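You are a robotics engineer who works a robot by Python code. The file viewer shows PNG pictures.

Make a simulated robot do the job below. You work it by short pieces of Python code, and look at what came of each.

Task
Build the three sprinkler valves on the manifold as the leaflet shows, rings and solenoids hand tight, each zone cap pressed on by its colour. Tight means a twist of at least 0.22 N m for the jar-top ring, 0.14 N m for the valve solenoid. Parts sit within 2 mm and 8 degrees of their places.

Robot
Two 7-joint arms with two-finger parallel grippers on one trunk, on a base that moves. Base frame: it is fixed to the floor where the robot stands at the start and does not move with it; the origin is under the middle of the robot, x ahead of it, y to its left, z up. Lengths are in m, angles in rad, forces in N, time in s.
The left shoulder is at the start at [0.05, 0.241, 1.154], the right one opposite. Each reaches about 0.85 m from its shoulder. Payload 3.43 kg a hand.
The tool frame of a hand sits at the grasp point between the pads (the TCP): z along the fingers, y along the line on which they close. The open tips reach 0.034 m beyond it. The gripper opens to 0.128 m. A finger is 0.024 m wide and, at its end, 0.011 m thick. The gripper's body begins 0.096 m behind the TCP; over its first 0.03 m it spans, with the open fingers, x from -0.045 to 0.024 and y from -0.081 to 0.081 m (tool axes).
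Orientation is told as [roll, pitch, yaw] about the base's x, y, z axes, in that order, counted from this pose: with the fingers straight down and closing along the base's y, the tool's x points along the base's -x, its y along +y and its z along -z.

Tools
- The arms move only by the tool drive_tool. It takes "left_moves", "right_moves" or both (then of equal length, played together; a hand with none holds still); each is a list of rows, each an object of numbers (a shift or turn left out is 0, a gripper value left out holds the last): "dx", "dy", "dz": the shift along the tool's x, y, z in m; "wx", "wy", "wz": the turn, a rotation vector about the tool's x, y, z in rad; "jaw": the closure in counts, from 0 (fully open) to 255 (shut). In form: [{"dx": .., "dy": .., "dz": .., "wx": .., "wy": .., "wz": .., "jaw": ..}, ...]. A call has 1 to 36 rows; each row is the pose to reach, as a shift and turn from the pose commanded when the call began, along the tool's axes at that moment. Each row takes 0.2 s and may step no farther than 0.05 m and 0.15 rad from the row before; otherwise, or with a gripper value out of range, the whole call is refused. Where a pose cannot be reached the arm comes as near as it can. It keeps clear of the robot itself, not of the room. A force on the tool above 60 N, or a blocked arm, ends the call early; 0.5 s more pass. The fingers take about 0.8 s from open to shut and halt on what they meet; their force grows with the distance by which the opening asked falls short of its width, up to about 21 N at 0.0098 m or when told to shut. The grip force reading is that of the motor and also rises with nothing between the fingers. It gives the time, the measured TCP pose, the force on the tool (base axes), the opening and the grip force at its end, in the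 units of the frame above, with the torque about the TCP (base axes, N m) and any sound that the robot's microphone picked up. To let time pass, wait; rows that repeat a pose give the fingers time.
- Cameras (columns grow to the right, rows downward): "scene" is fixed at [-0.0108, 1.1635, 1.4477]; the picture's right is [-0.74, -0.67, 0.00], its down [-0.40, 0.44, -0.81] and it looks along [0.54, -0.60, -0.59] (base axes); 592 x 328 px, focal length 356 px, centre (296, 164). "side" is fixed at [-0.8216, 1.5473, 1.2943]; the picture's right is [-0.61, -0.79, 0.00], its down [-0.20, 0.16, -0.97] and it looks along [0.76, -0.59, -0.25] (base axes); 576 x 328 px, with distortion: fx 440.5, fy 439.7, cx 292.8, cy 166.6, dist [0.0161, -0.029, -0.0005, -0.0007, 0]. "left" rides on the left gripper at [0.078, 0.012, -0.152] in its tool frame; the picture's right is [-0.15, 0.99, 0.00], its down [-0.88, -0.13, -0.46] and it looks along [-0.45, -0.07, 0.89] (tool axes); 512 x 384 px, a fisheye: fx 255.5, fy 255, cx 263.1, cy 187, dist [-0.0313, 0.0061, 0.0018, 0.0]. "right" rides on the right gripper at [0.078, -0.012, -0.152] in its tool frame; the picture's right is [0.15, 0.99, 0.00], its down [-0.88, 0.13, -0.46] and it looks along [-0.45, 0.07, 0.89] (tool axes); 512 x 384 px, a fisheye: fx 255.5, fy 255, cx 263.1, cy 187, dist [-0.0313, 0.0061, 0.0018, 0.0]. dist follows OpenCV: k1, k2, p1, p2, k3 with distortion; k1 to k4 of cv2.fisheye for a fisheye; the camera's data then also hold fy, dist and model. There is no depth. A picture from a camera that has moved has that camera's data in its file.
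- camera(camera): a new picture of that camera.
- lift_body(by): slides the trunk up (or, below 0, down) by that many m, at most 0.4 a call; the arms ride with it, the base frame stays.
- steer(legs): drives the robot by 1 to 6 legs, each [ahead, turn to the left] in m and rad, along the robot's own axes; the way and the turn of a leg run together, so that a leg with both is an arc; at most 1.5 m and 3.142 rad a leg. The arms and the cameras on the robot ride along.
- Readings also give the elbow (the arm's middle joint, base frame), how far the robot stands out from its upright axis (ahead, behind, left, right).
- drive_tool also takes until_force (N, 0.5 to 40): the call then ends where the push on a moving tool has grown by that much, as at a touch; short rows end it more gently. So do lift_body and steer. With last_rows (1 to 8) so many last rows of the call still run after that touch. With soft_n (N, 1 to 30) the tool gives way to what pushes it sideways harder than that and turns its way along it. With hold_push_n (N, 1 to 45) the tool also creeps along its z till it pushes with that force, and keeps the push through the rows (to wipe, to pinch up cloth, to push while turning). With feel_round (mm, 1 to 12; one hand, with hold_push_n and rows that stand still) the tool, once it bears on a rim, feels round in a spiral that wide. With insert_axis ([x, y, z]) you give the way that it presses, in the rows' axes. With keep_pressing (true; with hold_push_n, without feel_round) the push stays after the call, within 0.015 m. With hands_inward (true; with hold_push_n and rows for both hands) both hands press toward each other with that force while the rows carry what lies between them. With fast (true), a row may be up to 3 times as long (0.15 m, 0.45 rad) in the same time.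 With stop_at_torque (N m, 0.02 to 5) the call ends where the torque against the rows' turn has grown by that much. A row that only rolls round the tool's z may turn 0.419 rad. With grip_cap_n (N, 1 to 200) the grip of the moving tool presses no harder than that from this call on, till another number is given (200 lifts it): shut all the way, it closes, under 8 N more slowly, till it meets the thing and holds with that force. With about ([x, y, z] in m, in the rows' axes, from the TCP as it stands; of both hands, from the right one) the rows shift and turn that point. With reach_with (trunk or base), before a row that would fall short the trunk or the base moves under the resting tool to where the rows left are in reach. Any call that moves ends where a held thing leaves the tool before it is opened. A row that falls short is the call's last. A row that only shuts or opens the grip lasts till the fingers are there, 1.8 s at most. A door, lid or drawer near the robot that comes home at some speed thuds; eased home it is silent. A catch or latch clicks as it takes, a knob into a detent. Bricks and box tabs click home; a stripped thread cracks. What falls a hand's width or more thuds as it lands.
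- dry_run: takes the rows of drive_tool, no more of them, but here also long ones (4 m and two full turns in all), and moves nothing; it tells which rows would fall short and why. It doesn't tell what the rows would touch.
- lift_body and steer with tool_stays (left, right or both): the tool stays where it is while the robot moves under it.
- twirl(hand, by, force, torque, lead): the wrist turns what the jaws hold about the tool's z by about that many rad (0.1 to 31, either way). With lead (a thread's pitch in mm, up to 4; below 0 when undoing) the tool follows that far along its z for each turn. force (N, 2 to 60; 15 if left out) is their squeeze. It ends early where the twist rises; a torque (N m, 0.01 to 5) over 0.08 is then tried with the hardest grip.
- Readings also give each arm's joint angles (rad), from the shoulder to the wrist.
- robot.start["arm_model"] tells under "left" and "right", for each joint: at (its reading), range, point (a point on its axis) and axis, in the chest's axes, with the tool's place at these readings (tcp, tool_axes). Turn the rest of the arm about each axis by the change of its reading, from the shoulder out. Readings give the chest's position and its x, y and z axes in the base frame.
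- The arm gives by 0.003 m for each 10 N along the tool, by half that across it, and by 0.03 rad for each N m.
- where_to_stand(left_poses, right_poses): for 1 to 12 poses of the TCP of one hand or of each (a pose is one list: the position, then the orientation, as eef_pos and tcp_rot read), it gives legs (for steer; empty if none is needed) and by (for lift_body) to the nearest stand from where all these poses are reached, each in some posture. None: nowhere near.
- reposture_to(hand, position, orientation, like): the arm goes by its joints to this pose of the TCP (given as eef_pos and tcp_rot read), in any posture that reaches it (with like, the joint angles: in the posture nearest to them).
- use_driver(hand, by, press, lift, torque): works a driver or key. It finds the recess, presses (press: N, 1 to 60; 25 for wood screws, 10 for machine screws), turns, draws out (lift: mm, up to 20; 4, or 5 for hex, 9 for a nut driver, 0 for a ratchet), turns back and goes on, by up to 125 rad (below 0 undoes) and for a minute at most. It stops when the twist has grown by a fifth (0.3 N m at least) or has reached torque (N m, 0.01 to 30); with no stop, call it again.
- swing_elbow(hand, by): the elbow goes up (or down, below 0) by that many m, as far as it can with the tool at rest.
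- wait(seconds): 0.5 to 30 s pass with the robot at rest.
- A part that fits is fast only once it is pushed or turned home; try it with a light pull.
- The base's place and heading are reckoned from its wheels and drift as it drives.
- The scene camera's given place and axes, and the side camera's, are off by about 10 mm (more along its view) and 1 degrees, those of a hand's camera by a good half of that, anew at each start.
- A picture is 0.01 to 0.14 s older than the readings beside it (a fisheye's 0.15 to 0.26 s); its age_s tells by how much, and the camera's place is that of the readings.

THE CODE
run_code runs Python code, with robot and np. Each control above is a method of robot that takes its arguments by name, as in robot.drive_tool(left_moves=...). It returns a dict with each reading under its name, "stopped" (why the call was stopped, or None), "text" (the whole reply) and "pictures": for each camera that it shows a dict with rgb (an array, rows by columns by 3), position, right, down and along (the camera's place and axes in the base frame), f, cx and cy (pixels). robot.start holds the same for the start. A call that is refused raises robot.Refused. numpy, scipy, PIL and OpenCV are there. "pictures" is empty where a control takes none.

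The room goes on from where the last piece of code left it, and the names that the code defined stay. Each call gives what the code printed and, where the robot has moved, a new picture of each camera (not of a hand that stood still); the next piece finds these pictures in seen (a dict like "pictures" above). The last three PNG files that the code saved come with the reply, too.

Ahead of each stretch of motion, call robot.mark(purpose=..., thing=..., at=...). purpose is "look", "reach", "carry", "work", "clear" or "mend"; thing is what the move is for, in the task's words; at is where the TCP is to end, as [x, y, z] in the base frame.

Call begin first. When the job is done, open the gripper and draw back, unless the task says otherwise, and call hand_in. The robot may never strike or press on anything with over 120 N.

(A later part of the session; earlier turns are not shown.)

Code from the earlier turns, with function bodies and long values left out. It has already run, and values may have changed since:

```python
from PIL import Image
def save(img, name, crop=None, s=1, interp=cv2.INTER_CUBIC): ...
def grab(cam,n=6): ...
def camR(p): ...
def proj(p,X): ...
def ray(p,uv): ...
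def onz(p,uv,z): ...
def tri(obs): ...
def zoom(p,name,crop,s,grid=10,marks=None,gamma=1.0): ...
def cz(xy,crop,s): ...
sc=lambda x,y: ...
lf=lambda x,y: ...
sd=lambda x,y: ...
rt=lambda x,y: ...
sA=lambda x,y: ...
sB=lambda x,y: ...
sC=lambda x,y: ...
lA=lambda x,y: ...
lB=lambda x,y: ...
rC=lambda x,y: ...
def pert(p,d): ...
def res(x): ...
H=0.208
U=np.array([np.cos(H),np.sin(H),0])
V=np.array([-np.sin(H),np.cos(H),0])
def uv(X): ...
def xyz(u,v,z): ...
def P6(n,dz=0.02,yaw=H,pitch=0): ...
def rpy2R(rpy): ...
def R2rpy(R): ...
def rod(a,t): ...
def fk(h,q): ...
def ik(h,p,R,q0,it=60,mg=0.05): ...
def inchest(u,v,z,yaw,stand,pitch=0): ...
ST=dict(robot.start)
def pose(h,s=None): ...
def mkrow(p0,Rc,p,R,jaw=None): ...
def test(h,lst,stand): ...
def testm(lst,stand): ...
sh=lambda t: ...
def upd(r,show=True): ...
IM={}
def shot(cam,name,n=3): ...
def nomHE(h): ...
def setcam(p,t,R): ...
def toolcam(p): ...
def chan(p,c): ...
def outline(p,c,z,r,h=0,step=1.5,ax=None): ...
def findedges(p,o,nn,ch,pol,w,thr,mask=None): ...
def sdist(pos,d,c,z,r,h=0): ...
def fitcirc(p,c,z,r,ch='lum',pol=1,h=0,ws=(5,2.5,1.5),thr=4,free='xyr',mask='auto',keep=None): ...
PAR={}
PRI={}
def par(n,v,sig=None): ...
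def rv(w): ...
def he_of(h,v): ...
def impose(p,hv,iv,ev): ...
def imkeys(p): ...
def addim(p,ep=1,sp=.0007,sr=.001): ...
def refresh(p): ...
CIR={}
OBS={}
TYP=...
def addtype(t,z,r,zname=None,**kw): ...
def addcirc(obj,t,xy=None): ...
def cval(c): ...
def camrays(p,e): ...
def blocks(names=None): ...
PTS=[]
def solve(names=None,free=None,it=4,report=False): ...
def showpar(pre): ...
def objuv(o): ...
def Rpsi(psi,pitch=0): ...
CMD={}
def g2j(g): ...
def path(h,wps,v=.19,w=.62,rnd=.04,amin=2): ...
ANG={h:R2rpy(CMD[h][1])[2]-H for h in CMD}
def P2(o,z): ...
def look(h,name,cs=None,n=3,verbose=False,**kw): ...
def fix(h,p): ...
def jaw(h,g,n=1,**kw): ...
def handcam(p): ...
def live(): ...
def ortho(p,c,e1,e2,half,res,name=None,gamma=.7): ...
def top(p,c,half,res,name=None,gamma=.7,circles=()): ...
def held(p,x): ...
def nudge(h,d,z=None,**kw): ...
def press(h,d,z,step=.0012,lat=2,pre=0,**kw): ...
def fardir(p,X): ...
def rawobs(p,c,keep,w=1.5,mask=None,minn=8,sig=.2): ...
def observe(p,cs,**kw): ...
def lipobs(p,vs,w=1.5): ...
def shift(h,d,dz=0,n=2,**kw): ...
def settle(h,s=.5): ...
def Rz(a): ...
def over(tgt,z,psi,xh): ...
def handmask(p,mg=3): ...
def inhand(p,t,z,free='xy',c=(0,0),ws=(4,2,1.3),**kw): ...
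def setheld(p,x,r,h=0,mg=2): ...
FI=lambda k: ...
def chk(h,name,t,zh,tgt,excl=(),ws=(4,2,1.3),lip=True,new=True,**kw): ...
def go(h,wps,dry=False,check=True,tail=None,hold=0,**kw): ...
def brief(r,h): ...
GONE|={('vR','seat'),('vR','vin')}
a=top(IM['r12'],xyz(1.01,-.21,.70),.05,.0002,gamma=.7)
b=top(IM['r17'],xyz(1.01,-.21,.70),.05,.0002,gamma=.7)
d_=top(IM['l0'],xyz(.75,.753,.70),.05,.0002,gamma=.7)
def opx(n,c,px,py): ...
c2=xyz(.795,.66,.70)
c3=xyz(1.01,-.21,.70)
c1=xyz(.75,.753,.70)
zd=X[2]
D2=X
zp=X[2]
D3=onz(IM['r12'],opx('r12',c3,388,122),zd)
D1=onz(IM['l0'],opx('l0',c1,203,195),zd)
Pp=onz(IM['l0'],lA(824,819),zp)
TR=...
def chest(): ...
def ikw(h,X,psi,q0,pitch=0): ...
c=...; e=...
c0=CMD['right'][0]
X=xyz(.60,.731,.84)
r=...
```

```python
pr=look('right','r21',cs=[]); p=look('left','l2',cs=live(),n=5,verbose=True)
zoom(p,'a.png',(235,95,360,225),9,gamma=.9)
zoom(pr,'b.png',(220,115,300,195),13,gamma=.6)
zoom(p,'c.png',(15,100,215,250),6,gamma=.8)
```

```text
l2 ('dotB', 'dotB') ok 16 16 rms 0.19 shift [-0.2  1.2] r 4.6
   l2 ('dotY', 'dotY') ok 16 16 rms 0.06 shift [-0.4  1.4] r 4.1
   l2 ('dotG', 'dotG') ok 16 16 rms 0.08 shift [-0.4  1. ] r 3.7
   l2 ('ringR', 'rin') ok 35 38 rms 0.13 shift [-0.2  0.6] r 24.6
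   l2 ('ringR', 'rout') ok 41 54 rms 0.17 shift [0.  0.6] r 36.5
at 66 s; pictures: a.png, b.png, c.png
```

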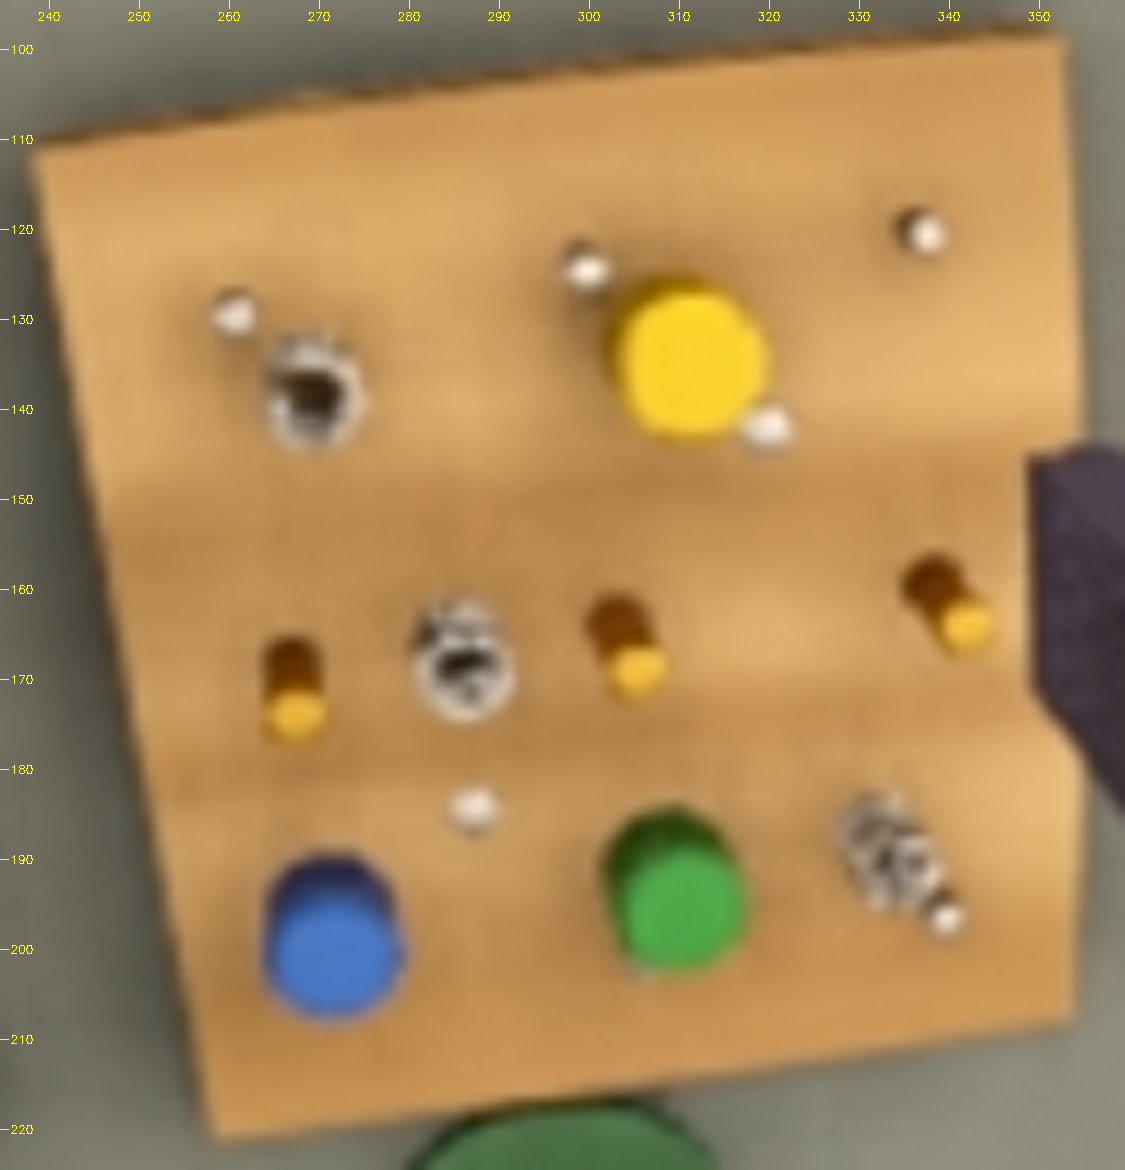

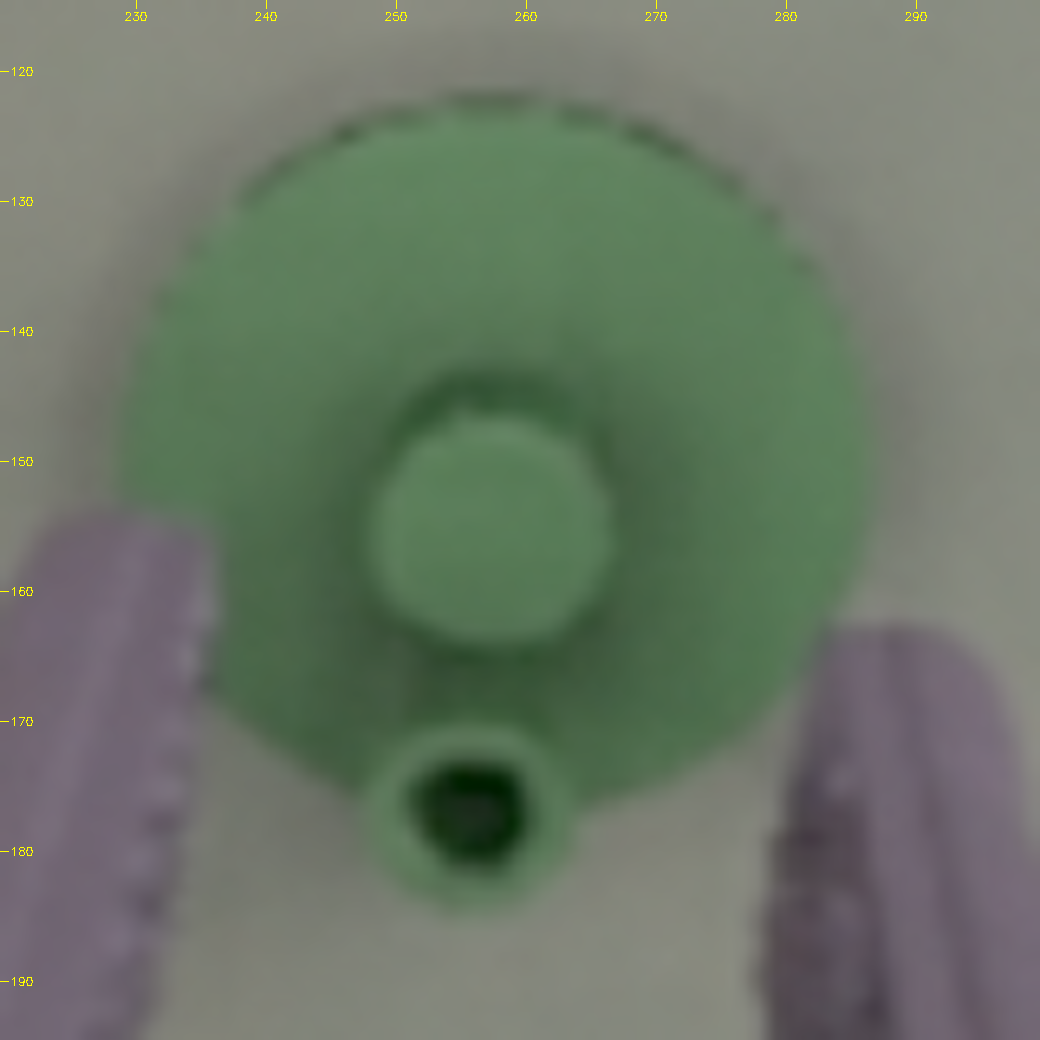

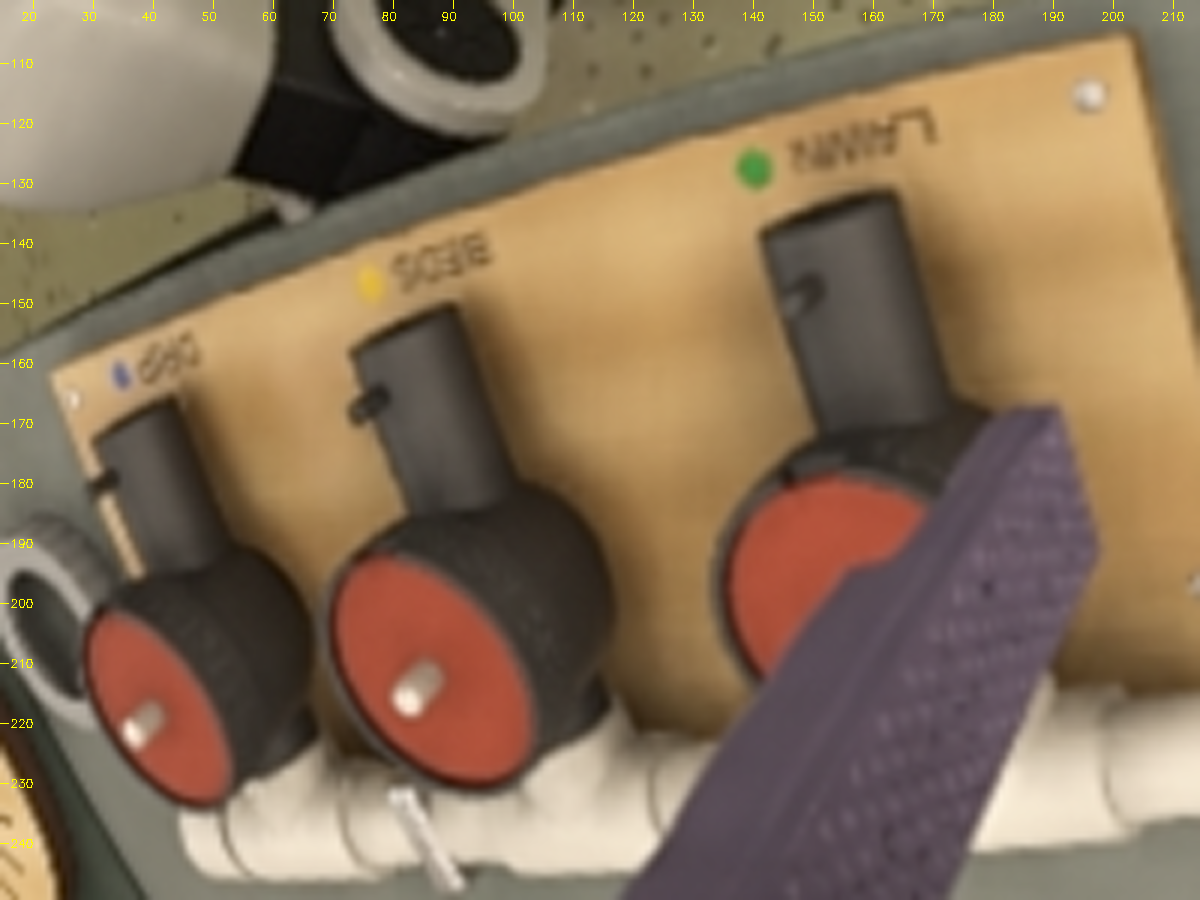

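```python
addtype('pd',.762,.0288,ch='red',pol=1,h=0,thr=8); TYP['pd']['far']=1
for v_ in('vR','vM','vL'):
    addcirc('d'+v_,'pd',P2(v_,0)); CIR[('d'+v_,'pd')][3]='dia.r'; PRI[f'd{v_}.x']=(PAR[v_+'.x'],.002); PRI[f'd{v_}.y']=(PAR[v_+'.y'],.002)
_obs3=observe
def observe(p,cs,**kw):
    out=[]
    for c in cs:
        k=dict(kw)
        if TYP[c[1]].get('far'):
            dv,ang=fardir(p,cval(c)[:3])
            if ang>.22: k['keep']=lambda e,nn,dv=dv:nn@dv>-.4
            if ang>.95: continue
        out+=_obs3(p,[c],**k)
    return out
for n,vs in(('r13',['vL']),('r14',['vL']),('r15',['vL']),('r16',['vL']),('r18',['vL','vM']),('r19',['vL','vM']),('r20',['vL','vM']),('l2',['vL','vM','vR'])):
    print(n,observe(IM[n],[('d'+v_,'pd') for v_ in vs],ws=(2.5,1.5)))
def addpt(o,z,obs,zname=None,sig=.4,X=None):
    zn=zname or o+'.z'
    if o+'.x' not in PAR:
        X=onz(IM[obs[0][0]],obs[0][1],z); par(o+'.x',X[0]); par(o+'.y',X[1])
    if zn not in PAR: par(zn,z)
    for n,px in obs: PTS.append((n,[o+'.x',o+'.y',zn],np.r_[px[0],px[1],sig]))
l2=lambda x,y:cz((x,y),(235,95),9); r4=lambda x,y:cz((x,y),(285,190),11)
addpt('peg1',.716,[('l2',l2(236,315)),('r4',r4(586,329)),('l0',lA(672,325))],'peg.z')
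addpt('peg2',.716,[('l2',l2(588,270)),('r4',r4(666,597)),('l0',lA(779,295))],'peg.z')
addpt('peg3',.716,[('l2',l2(927,234)),('r4',r4(730,822)),('l0',lA(877,267))],'peg.z')
addpt('peg4',.716,[('l2',l2(768,427)),('r4',r4(510,755))],'peg.z')
addpt('peg5',.716,[('l2',l2(474,808)),('l0',lA(743,547))],'peg.z')
addpt('peg6',.716,[('l2',l2(946,918)),('l0',lA(901,576))],'peg.z')
addpt('plA',.728,[('l2',l2(296,714)),('r4',r4(184,538)),('l0',lA(708,498))],'pl.z')
addpt('plB',.728,[('l2',l2(638,669)),('r4',r4(297,793)),('l0',lA(816,465))],'pl.z')
addpt('plC',.728,[('l2',l2(967,625))],'pl.z')
addpt('yel',.725,[('l2',l2(694,364)),('r4',r4(611,730)),('l0',lA(824,332))],'cap.z')
addpt('green',.725,[('l2',l2(685,908)),('l0',lA(825,577))],'cap.z')
addpt('blue',.725,[('l2',l2(336,958)),('l0',lA(714,617))],'cap.z')
addpt('tray1',.711,[('l2',l2(1064,36)),('r4',r4(912,828)),('l0',lA(905,180))],'tray.z',sig=.6)
addpt('tray2',.711,[('l2',l2(32,152)),('r4',r4(729,75)),('l0',lA(592,256))],'tray.z',sig=.6)
addpt('sprA',.724,[('l2',l2(316,400)),('r4',r4(535,455))],'spr.z',sig=.6)
addpt('sprB',.724,[('l2',l2(466,674))],'spr.z',sig=.6)
addpt('sprC',.724,[('l2',l2(902,868))],'spr.z',sig=.6)
solve(it=3,report=5); showpar(['he','peg.z','pl.z','cap.z','tray.z','spr.z','pd.z','board.z','lip.z'])
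for o in['sprA','sprB','sprC','plA','plB','plC','yel','green','blue']+['peg%d'%i for i in range(1,7)]+['vL','dvL','vM','dvM','vR','dvR']: print(o,objuv(o),end='; ')
print(); fix('left',IM['l2'])
go('left',[(P2('sprA',.769),0,.022)],tail=(.004,2),v=.14); settle('left')
p=look('left','l3',cs=live(),n=5,verbose=True)
zoom(p,'a.png',(225,105,405,245),6.5,gamma=.9)
zoom(p,'b.png',(245,135,295,185),20,gamma=.9,grid=5)
```

```text
r13 [('dvL', 'pd')]
r14 [('dvL', 'pd')]
r15 [('dvL', 'pd')]
r16 [('dvL', 'pd')]
r18 [('dvM', 'pd')]
r19 [('dvM', 'pd')]
r20 [('dvM', 'pd')]
l2 [('dvM', 'pd')]
[(('fin', 'right'), np.float64(2.6)), (('r4', 'peg4.x'), np.float64(2.55)), (('fin', 'right'), np.float64(1.81)), (('l0', 'peg5.x'), np.float64(1.27)), (('l2', 'peg4.x'), np.float64(1.1))]
he.left.0=1.2±0.4; he.left.1=-7.4±0.3; he.left.2=-1.4±0.9; he.left.3=-3.4±0.8; he.left.4=8.6±1.0; he.left.5=-6.5±1.1; he.right.0=4.2±0.4; he.right.1=5.0±0.2; he.right.2=1.6±0.9; he.right.3=6.7±0.5; he.right.4=-0.3±0.5; he.right.5=-1.9±0.9; board.z=709.5±0.9; lip.z=764.3±0.9; pd.z=762.5±0.9; peg.z=715.9±1.1; pl.z=727.2±1.1; cap.z=723.9±1.2; tray.z=711.8±1.4; spr.z=724.6±1.6
sprA [0.5996 0.7323]; sprB [0.6382 0.7461]; sprC [0.6754 0.8027]; plA [0.6395 0.724 ]; plB [0.6398 0.768 ]; plC [0.6395 0.8118]; yel [0.6015 0.7791]; green [0.6772 0.772 ]; blue [0.6774 0.724 ]; peg1 [0.5896 0.7243]; peg2 [0.5899 0.7683]; peg3 [0.59   0.8122]; peg4 [0.6136 0.7887]; peg5 [0.662  0.7451]; peg6 [0.6897 0.8114]; vL [0.6391 0.601 ]; dvL [0.6393 0.6013]; vM [0.6384 0.4834]; dvM [0.6382 0.4837]; vR [0.638  0.3657]; dvR [0.6378 0.3655]; 
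t=67.4 left uvz=[0.5991 0.7324 0.7683] err=[-0.5  0.  -0.7] psi=-0.002 rp=[0.005 0.   ] F=[0.0, 0.9, 0.7] Tq=[0.0, 0.02, 0.02] gap=0.0225 gf=0.0 elbow=[0.3  0.77 1.04] q=[1.32, 0.85, -1.52, 1.64, 1.4, -1.45, 0.21] chest z=1.095
   l3 ('dotB', 'dotB') ok 15 16 rms 0.14 shift [ 1.1 -0.7] r 5.1
   l3 ('dotY', 'dotY') ok 16 16 rms 0.14 shift [ 1.  -0.1] r 4.3
   l3 ('dotG', 'dotG') ok 16 16 rms 0.03 shift [1.  0.1] r 3.8
   l3 ('ringR', 'rin') no 3 40 rms 9.00 shift [0. 0.] r 25.4
   l3 ('ringR', 'rout') no 7 56 rms 0.13 shift [-7.8  5.3] r 26.9
   l3 ('dvL', 'pd') ok 35 109 rms 0.08 shift [ 1.  -0.3] r 29.0
at 68 s; pictures: scene, left, side, a.png, b.png
```

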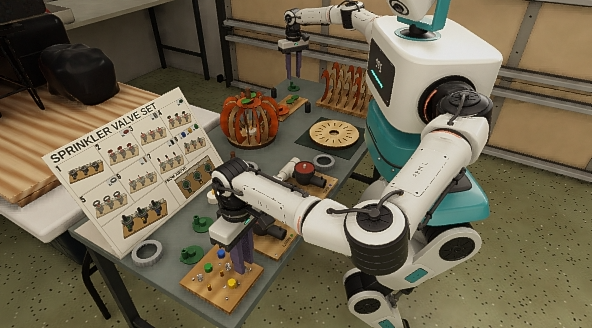

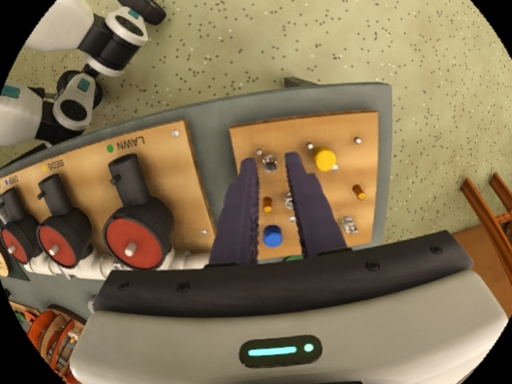

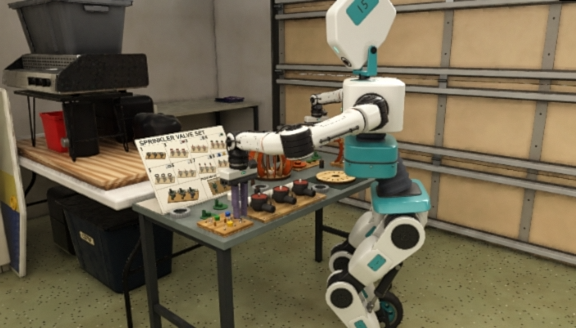

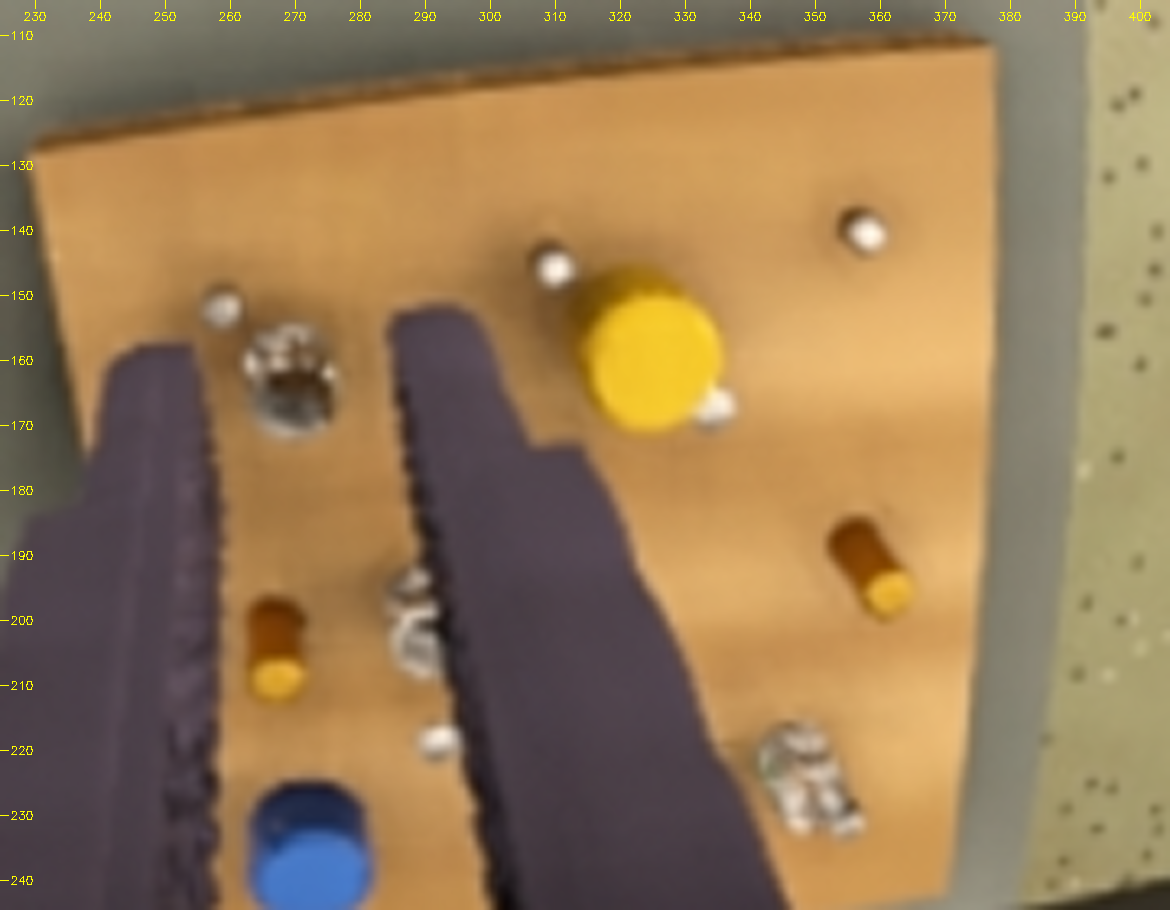

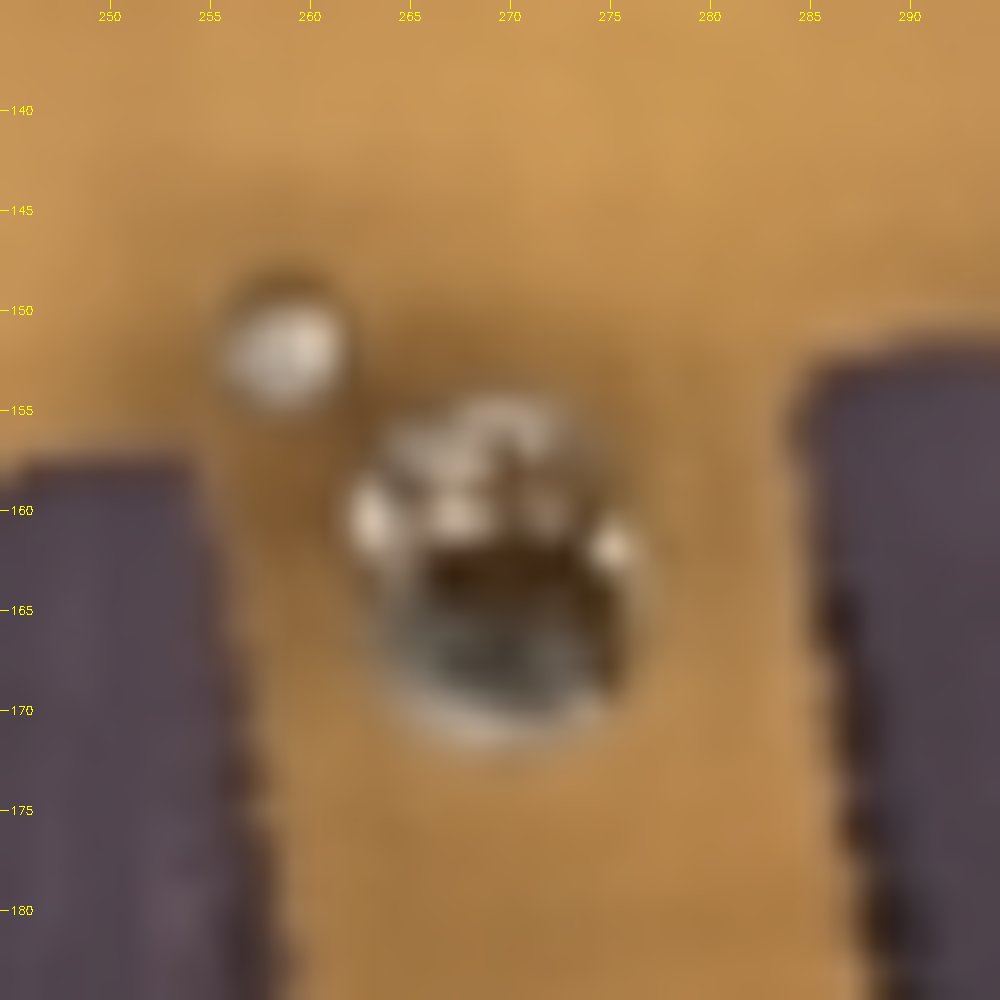

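```python
PTS[:]=[t for t in PTS if not(t[1][0].startswith('spr') or (t[0]=='r4' and t[1][0]=='peg4.x'))]
l3=lambda x,y:cz((x,y),(225,105),6.5)
for o,zn,px in[('peg1','peg.z',l3(223,307)),('peg2','peg.z',l3(555,269)),('peg3','peg.z',l3(868,235)),('peg5','peg.z',l3(439,742)),('plA','pl.z',l3(277,680)),('plC','pl.z',l3(889,594)),('yel','cap.z',l3(655,361)),('tray1','tray.z',l3(997,46)),('tray2','tray.z',l3(32,153))]: addpt(o,0,[('l3',px)],zn)
par('spr.m',.7177,.001)
addpt('sprA',0,[('l3',(269.5,163.15)),('l2',l2(315,393)),('r4',r4(528,421))],'spr.m'); addpt('sprB',0,[('l2',l2(463,662)),('r4',r4(248,620))],'spr.m'); addpt('sprC',0,[('l2',l2(889,851)),('l3',l3(800,778))],'spr.m')
solve(it=3,report=5); showpar(['he.l','peg.z','pl.z','cap.z','tray.z','spr.m'])
print([ (o,objuv(o)) for o in('sprA','sprB','sprC')],'TCP',uv(p['T']),uv(CMD['left'][0]),R2rpy(p['RT']))
fix('left',p); CMD['left'][1]=rpy2R([.004,0,H+ANG['left']])
go('left',[(P2('sprA',PAR['peg.z']+.0355),0,.019)],v=.05,tail=(.003,2))
jaw('left',None)
p=look('left','l4',cs=live(),n=5)
for o,zn in[('peg2','peg.z'),('peg3','peg.z'),('plC','pl.z'),('yel','cap.z')]: print(o,proj(p,P2(o,PAR[zn])))
zoom(p,'a.png',(225,115,405,255),6.5,gamma=.9)
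zoom(p,'b.png',(245,145,295,195),20,gamma=.6,grid=5)
```

```text
[(('fin', 'right'), np.float64(2.66)), (('fin', 'right'), np.float64(1.73)), (('l0', 'peg5.x'), np.float64(1.66)), (('l0', 'plA.x'), np.float64(0.98)), (('l2', 'sprA.x'), np.float64(0.88))]
he.left.0=1.2±0.4; he.left.1=-7.5±0.2; he.left.2=-1.1±0.8; he.left.3=-3.8±0.7; he.left.4=8.6±1.0; he.left.5=-6.4±1.0; peg.z=715.5±0.9; pl.z=726.7±0.9; cap.z=723.1±1.0; tray.z=710.5±1.1; spr.m=718.4±0.7
[('sprA', array([0.5997, 0.7321])), ('sprB', array([0.6388, 0.7464])), ('sprC', array([0.6763, 0.8021]))] TCP [0.5986 0.733  0.7681] [0.5996 0.7323 0.769 ] [ 0.0052 -0.0001  0.2062]
t=69.0 left uvz=[0.6005 0.7323 0.7536] err=[0.7 0.2 2.6] psi=-0.004 rp=[-0.007  0.001] F=[-0.5, -1.2, 3.5] Tq=[-0.07, 0.03, -0.02] gap=0.0197 gf=0.1 elbow=[0.31 0.77 1.04] q=[1.3, 0.83, -1.52, 1.61, 1.39, -1.43, 0.19] chest z=1.0951
t=69.8 left uvz=[0.6001 0.7284 0.753 ] err=[ 0.4 -3.7  2. ] psi=-0.005 rp=[-0.021  0.004] F=[0.5, -6.6, 3.8] Tq=[-0.29, 0.02, 0.05] gap=0.011 gf=21.3 elbow=[0.31 0.77 1.04] q=[1.3, 0.83, -1.52, 1.61, 1.4, -1.43, 0.19] chest z=1.096
peg2 [[320.0235 149.1965]]
peg3 [[371.0081 144.0174]]
plC [[373.3193 202.5632]]
yel [[336.2283 164.575 ]]
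at 70 s; pictures: scene, left, side, a.png, b.png
```

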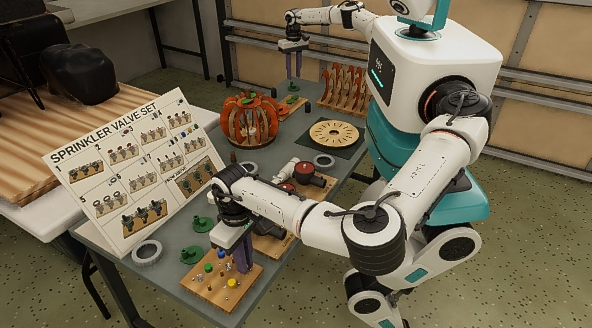

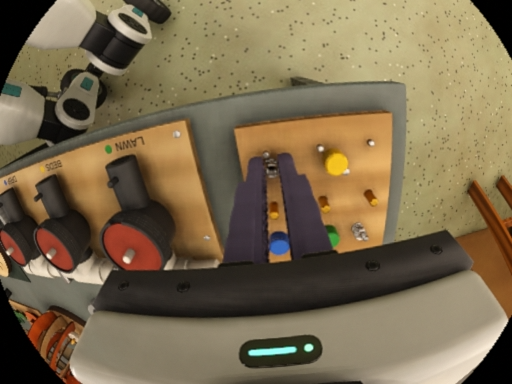

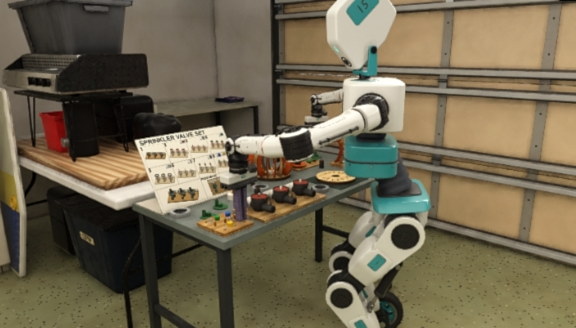

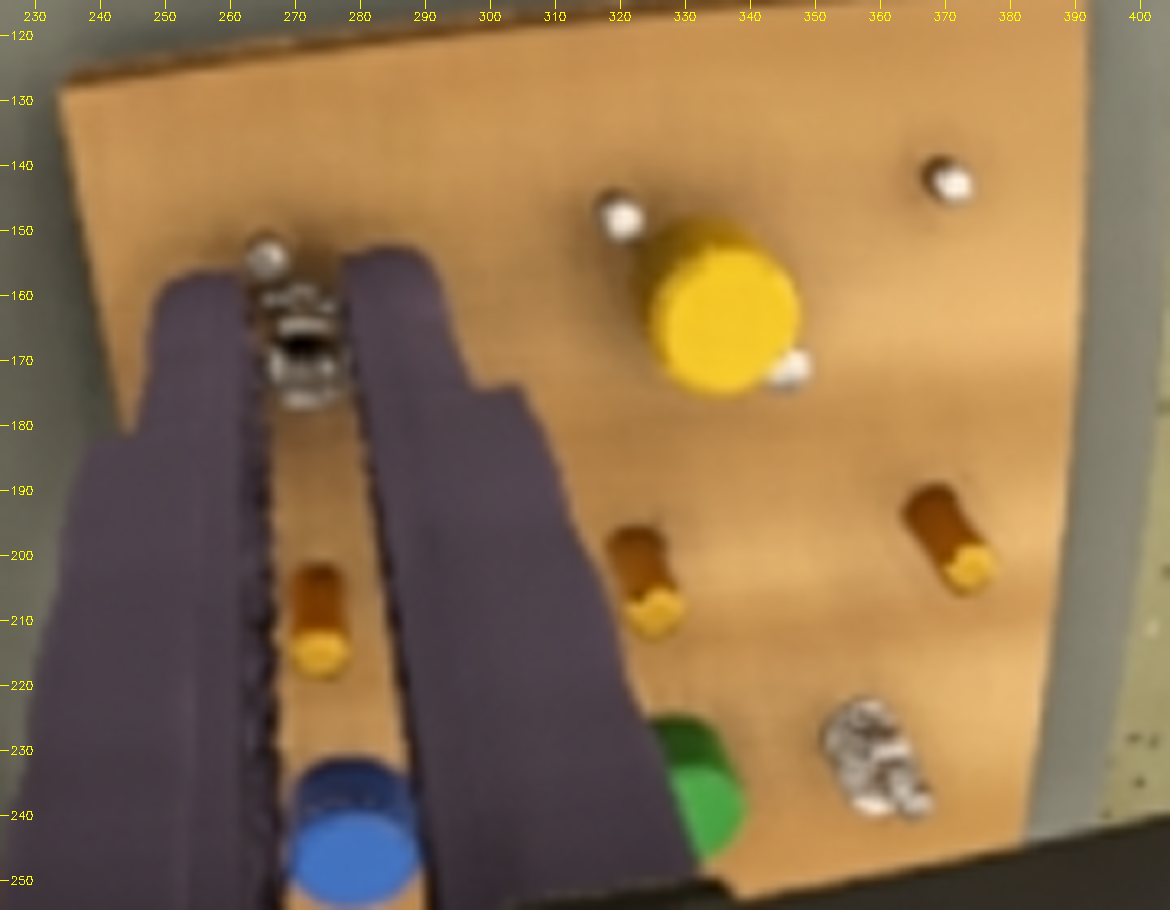

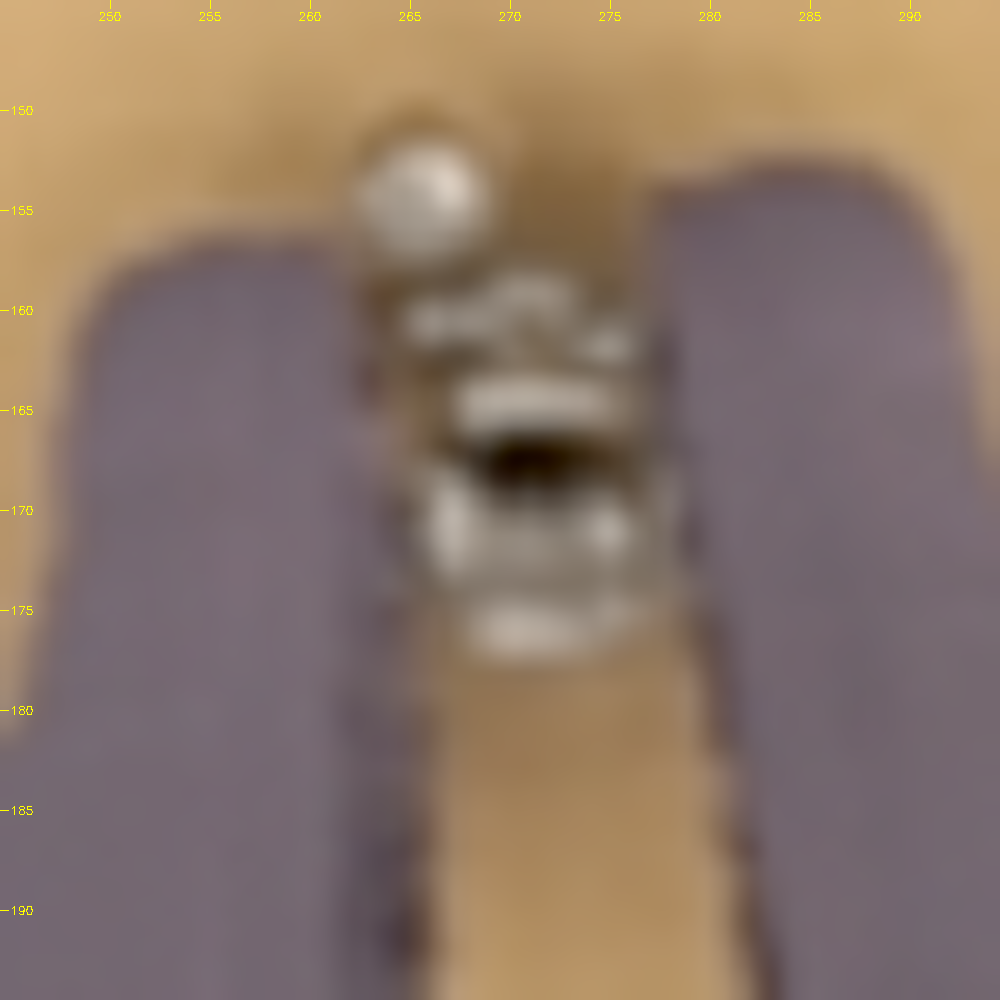

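```python
l4=lambda x,y:cz((x,y),(225,115),6.5)
for o,zn,px in[('peg1','peg.z',l4(268,259)),('peg2','peg.z',l4(622,218)),('peg3','peg.z',l4(954,183)),('plA','pl.z',l4(320,656)),('plB','pl.z',l4(656,612)),('plC','pl.z',l4(971,569)),('yel','cap.z',l4(727,321)),('tray2','tray.z',l4(62,93)),('blue','cap.z',l4(354,859))]: addpt(o,0,[('l4',px)],zn)
solve(it=3,report=4); showpar(['he.l','peg.z','pl.z','cap.z','tray.z']); print('TCP',uv(p['T']))
hc=handcam(p); zb=PAR['tray.z']-p['T'][2]
a=onz(hc,(271,158.0),zb); b=onz(hc,(271.7,177.6),zb+.012); print(zb,a,b,(a+b)/2,b-a)
SPH=np.r_[((a+b)/2)[0],0,zb]
PTS[:]=[t for t in PTS]; 
robot.mark(purpose='carry',thing='spring',at=list(over('vR',.805,0,SPH)))
c0=CMD['left'][0]
go('left',[(np.r_[c0[:2],.825],0,None),(xyz(.625,.58,.845),0,None),(over('vR',.842,0,SPH),0,None),(over('vR',.8215,0,SPH),0,None)],rnd=.02,tail=(.006,3))
settle('left')
p=look('left','l5',cs=live(),n=5,verbose=True)
zoom(p,'a.png',(220,110,320,210),10,gamma=.7)
```

```text
[(('fin', 'right'), np.float64(2.67)), (('fin', 'right'), np.float64(1.71)), (('l0', 'peg5.x'), np.float64(1.59)), (('l0', 'plA.x'), np.float64(0.99))]
he.left.0=1.0±0.4; he.left.1=-7.7±0.2; he.left.2=-1.0±0.7; he.left.3=-4.6±0.6; he.left.4=8.8±1.0; he.left.5=-6.6±1.0; peg.z=715.4±0.8; pl.z=726.7±0.8; cap.z=723.2±1.0; tray.z=710.5±1.1
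TCP [0.6009 0.728  0.7532]
-0.042681493212353594 [-0.0061  0.0008 -0.0427] [ 0.006  -0.0007 -0.0307] [-0.0001  0.     -0.0367] [ 0.012  -0.0014  0.012 ]
t=73.5 left uvz=[0.6383 0.3667 0.8226] err=[0.  1.  1.1] psi=-0.004 rp=[-0.004  0.003] F=[0.4, 0.2, 0.0] Tq=[0.01, 0.01, -0.02] gap=0.0107 gf=20.7 elbow=[0.51 0.64 1.05] q=[1.41, 0.04, -1.56, 1.82, 1.42, -1.61, 1.18] chest z=1.0994
   l5 ('dotB', 'dotB') ok 16 16 rms 0.06 shift [-0.4 -0.4] r 4.1
   l5 ('dotY', 'dotY') ok 16 16 rms 0.06 shift [-0.3 -0.1] r 4.1
   l5 ('dotG', 'dotG') ok 16 16 rms 0.05 shift [-0.2  0. ] r 3.8
   l5 ('ringR', 'rin') ok 79 84 rms 0.15 shift [-0.5 -0.5] r 25.1
   l5 ('ringR', 'rout') ok 119 120 rms 0.18 shift [-0.4 -0.6] r 36.3
   l5 ('ringL', 'rin') ok 36 37 rms 0.11 shift [-0.1 -0.3] r 24.5
   l5 ('ringL', 'rout') ok 37 53 rms 0.13 shift [-0.2  0.1] r 36.5
   l5 ('dvR', 'pd') no 26 131 rms 0.08 shift [ 0.4 -0.1] r 28.9
   l5 ('dvM', 'pd') ok 69 113 rms 0.06 shift [-0.  -0.2] r 28.9
   l5 ('dvL', 'pd') ok 47 83 rms 0.09 shift [-0.1 -0.1] r 28.8
at 74 s; pictures: scene, left, side, a.png
```

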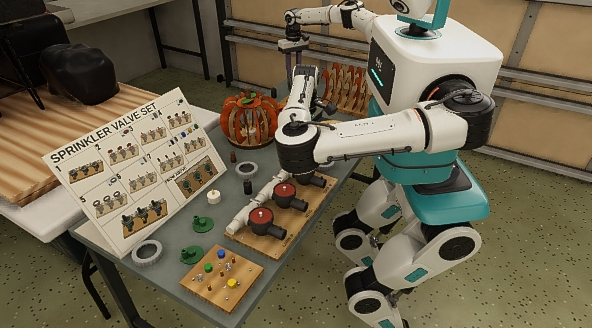

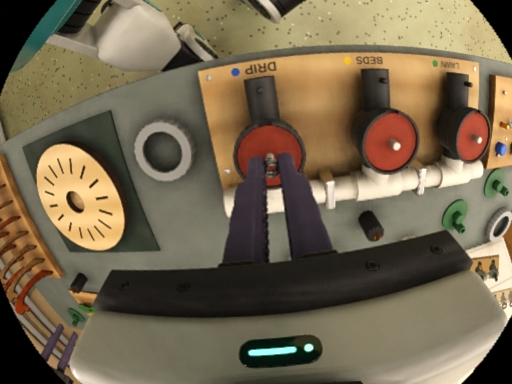

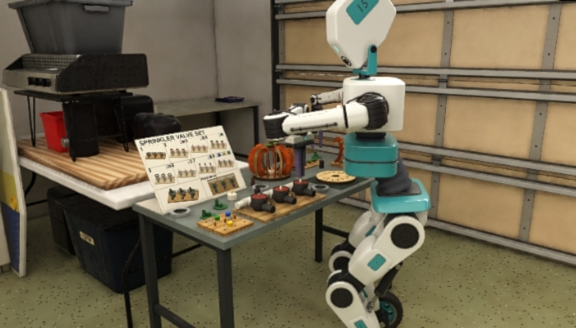

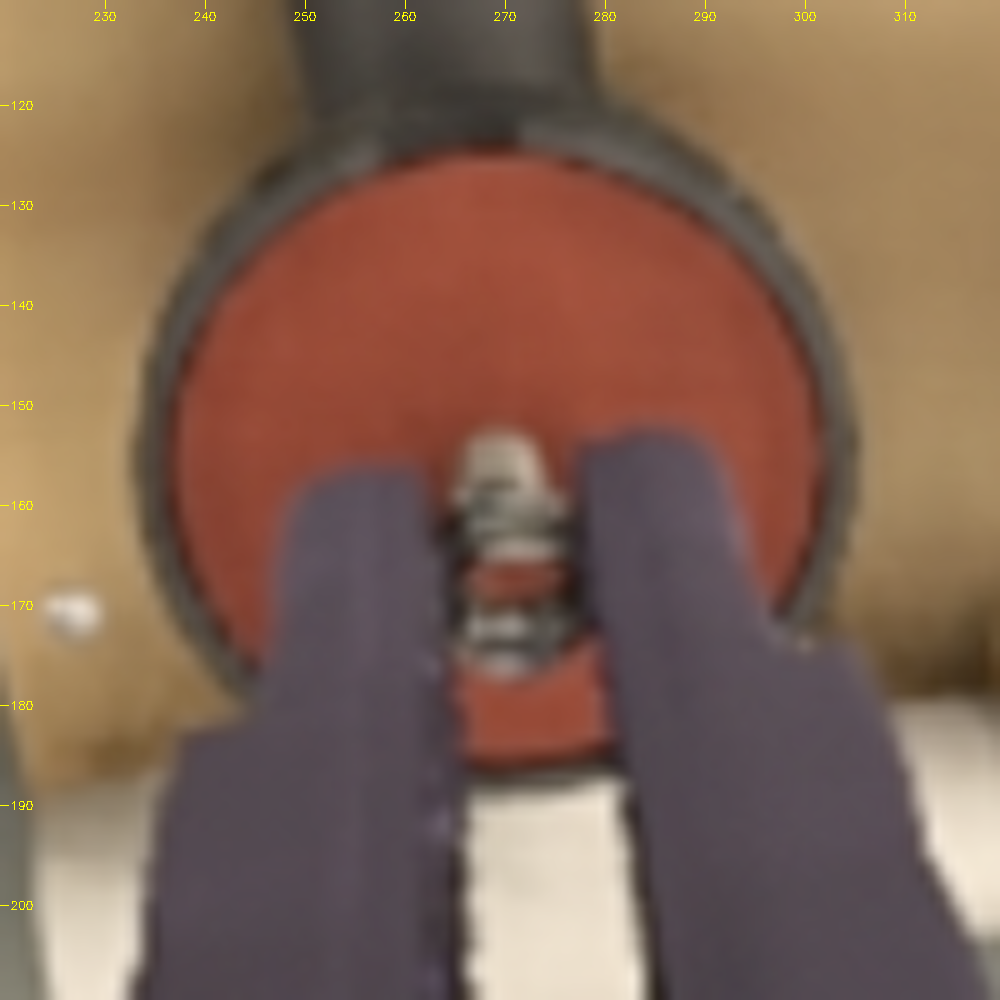

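```python
def tgtobs(p,c,w=1.5,near=-2):
    dv,ang=fardir(p,cval(c)[:3]); return rawobs(p,c,lambda o,nn:nn@dv>near,w,sig=.17)
def togo(h,p,xh,tgt):
    c=held(p,xh); d=P2(tgt,0)-c
    print(p['name'],[k[1][0]+'.'+k[1][1] for k in OBS if k[0]==p['name']],'\n TCP',uv(p['T']),'true-cmd',(uv(p['T']-CMD[h][0])*1e3).round(1),'rp',R2rpy(p['RT'])[:2],'z %.4f'%c[2],'to go (u,v) mm',(uv(d)[:2]*1e3).round(2)); return d
solve(names=['l5'],free=FI,it=2); print(tgtobs(p,('dvR','pd'),near=-.75)); solve(it=3,report=3)
showpar(['he.l','pd.z']); print([(o,objuv(o)) for o in('vR','dvR','vM','dvM','vL','dvL')])
d=togo('left',p,SPH,'dvR')
mk=[outline(p,P2('dvR',0),PAR['pd.z'],.004,step=1)[0],outline(handcam(p),SPH[:2],SPH[2]+.012,.006,.012,step=1.5)[0],OBS[('l5',('dvR','pd'))]['e']]
zoom(p,'a.png',(232,120,308,196),13,gamma=.7,marks=np.vstack(mk))
```

```text
68
[(('fin', 'right'), np.float64(2.74)), (('fin', 'right'), np.float64(1.68)), (('l0', 'peg5.x'), np.float64(1.55))]
he.left.0=1.1±0.4; he.left.1=-7.7±0.2; he.left.2=-1.0±0.7; he.left.3=-4.6±0.6; he.left.4=8.5±0.8; he.left.5=-6.6±0.9; pd.z=762.2±0.7
[('vR', array([0.6381, 0.3657])), ('dvR', array([0.6384, 0.3657])), ('vM', array([0.6386, 0.4834])), ('dvM', array([0.6383, 0.4836])), ('vL', array([0.6392, 0.6011])), ('dvL', array([0.6393, 0.6011]))]
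l5 ['dotB.dotB', 'dotY.dotY', 'dotG.dotG', 'ringR.rin', 'ringR.rout', 'ringL.rin', 'ringL.rout', 'dvM.pd', 'dvL.pd', 'dvR.pd'] 
 TCP [0.6393 0.3669 0.823 ] true-cmd [1.1 1.2 1.5] rp [-0.0052  0.0017] z 0.7803 to go (u,v) mm [-0.8  -1.07]
at 74 s; pictures: a.png
```

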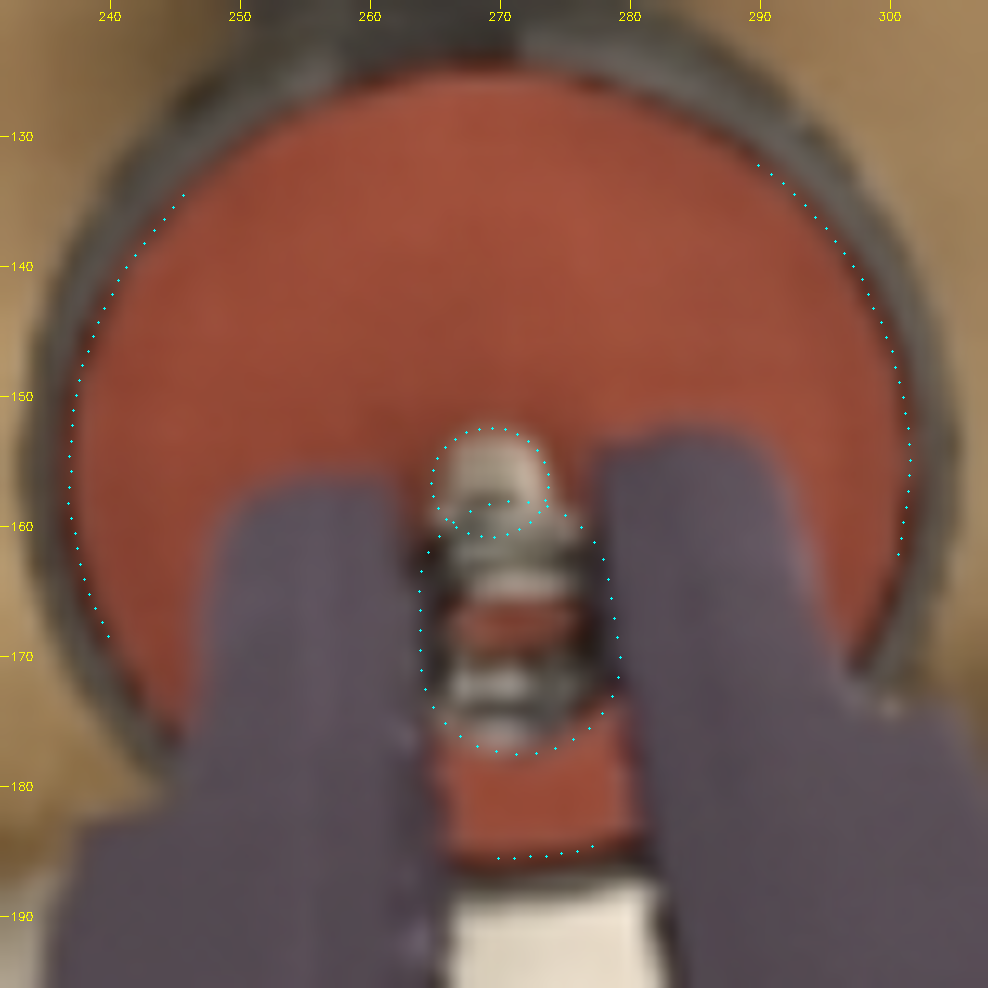

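```python
def chk2(h,name,xh,tgt,near=-.75,n=3,typ='pd',excl=(),lip=None):
    p=look(h,name,cs=[c for c in live() if c[0]!=tgt and c[0] not in excl],n=n); solve(names=[name],free=FI,it=3)
    for i in range(2):
        if typ: tgtobs(p,(tgt,typ),near=near)
        if lip: lipobs(p,[lip])
        solve(names=[name],free=FI,it=2)
    d=togo(h,p,xh,tgt); fix(h,p); return p,d
fix('left',p)
shift('left',d,-.0042,n=3); settle('left')
p,d=chk2('left','l6',SPH,'dvR')
if np.linalg.norm(d[:2])<.0009:
    press('left',d*.7,.801,lat=1,pre=.0008,step=.0015,until_force=2.5); settle('left')
    p,d=chk2('left','l7',SPH,'dvR')
zoom(p,'a.png',(232,125,308,201),13,gamma=.7)
```

```text
t=74.9 left uvz=[0.6369 0.3651 0.8194] err=[-1.6 -0.7  0.6] psi=-0.004 rp=[-0.004  0.003] F=[-0.7, 1.1, -0.3] Tq=[0.0, 0.02, 0.01] gap=0.0107 gf=21.1 elbow=[0.51 0.64 1.04] q=[1.4, 0.04, -1.57, 1.82, 1.41, -1.61, 1.18] chest z=1.0994
l6 ['dotB.dotB', 'dotY.dotY', 'dotG.dotG', 'ringR.rin', 'ringR.rout', 'ringL.rin', 'ringL.rout', 'dvM.pd', 'dvL.pd', 'dvR.pd'] 
 TCP [0.6385 0.3667 0.8187] true-cmd [-0.   0.8 -0.1] rp [-0.0055  0.0016] z 0.7760 to go (u,v) mm [-0.01 -0.83]
t=76.9 left uvz=[0.638  0.3633 0.8161] err=[-0.5 -2.8 15.1] psi=-0.004 rp=[-0.006  0.003] F=[0.3, -0.7, 0.0] Tq=[0.0, -0.02, 0.0] gap=0.0107 gf=21.3 elbow=[0.51 0.64 1.04] q=[1.4, 0.03, -1.57, 1.82, 1.4, -1.61, 1.18] chest z=1.0994
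    ["stopped in row 5 (left hand): the force on the tool changed by as much as was asked; the commanded pose now lies on the row's line, as far along as the tool got"]
l7 ['dotB.dotB', 'dotY.dotY', 'dotG.dotG', 'ringR.rin', 'ringR.rout', 'ringL.rin', 'ringL.rout', 'dvM.pd', 'dvL.pd', 'dvR.pd'] 
 TCP [0.6382 0.3652 0.816 ] true-cmd [-0.3 -0.9 -0.1] rp [-0.0049  0.0022] z 0.7733 to go (u,v) mm [0.32 0.63]
at 77 s; pictures: scene, left, side, a.png
```

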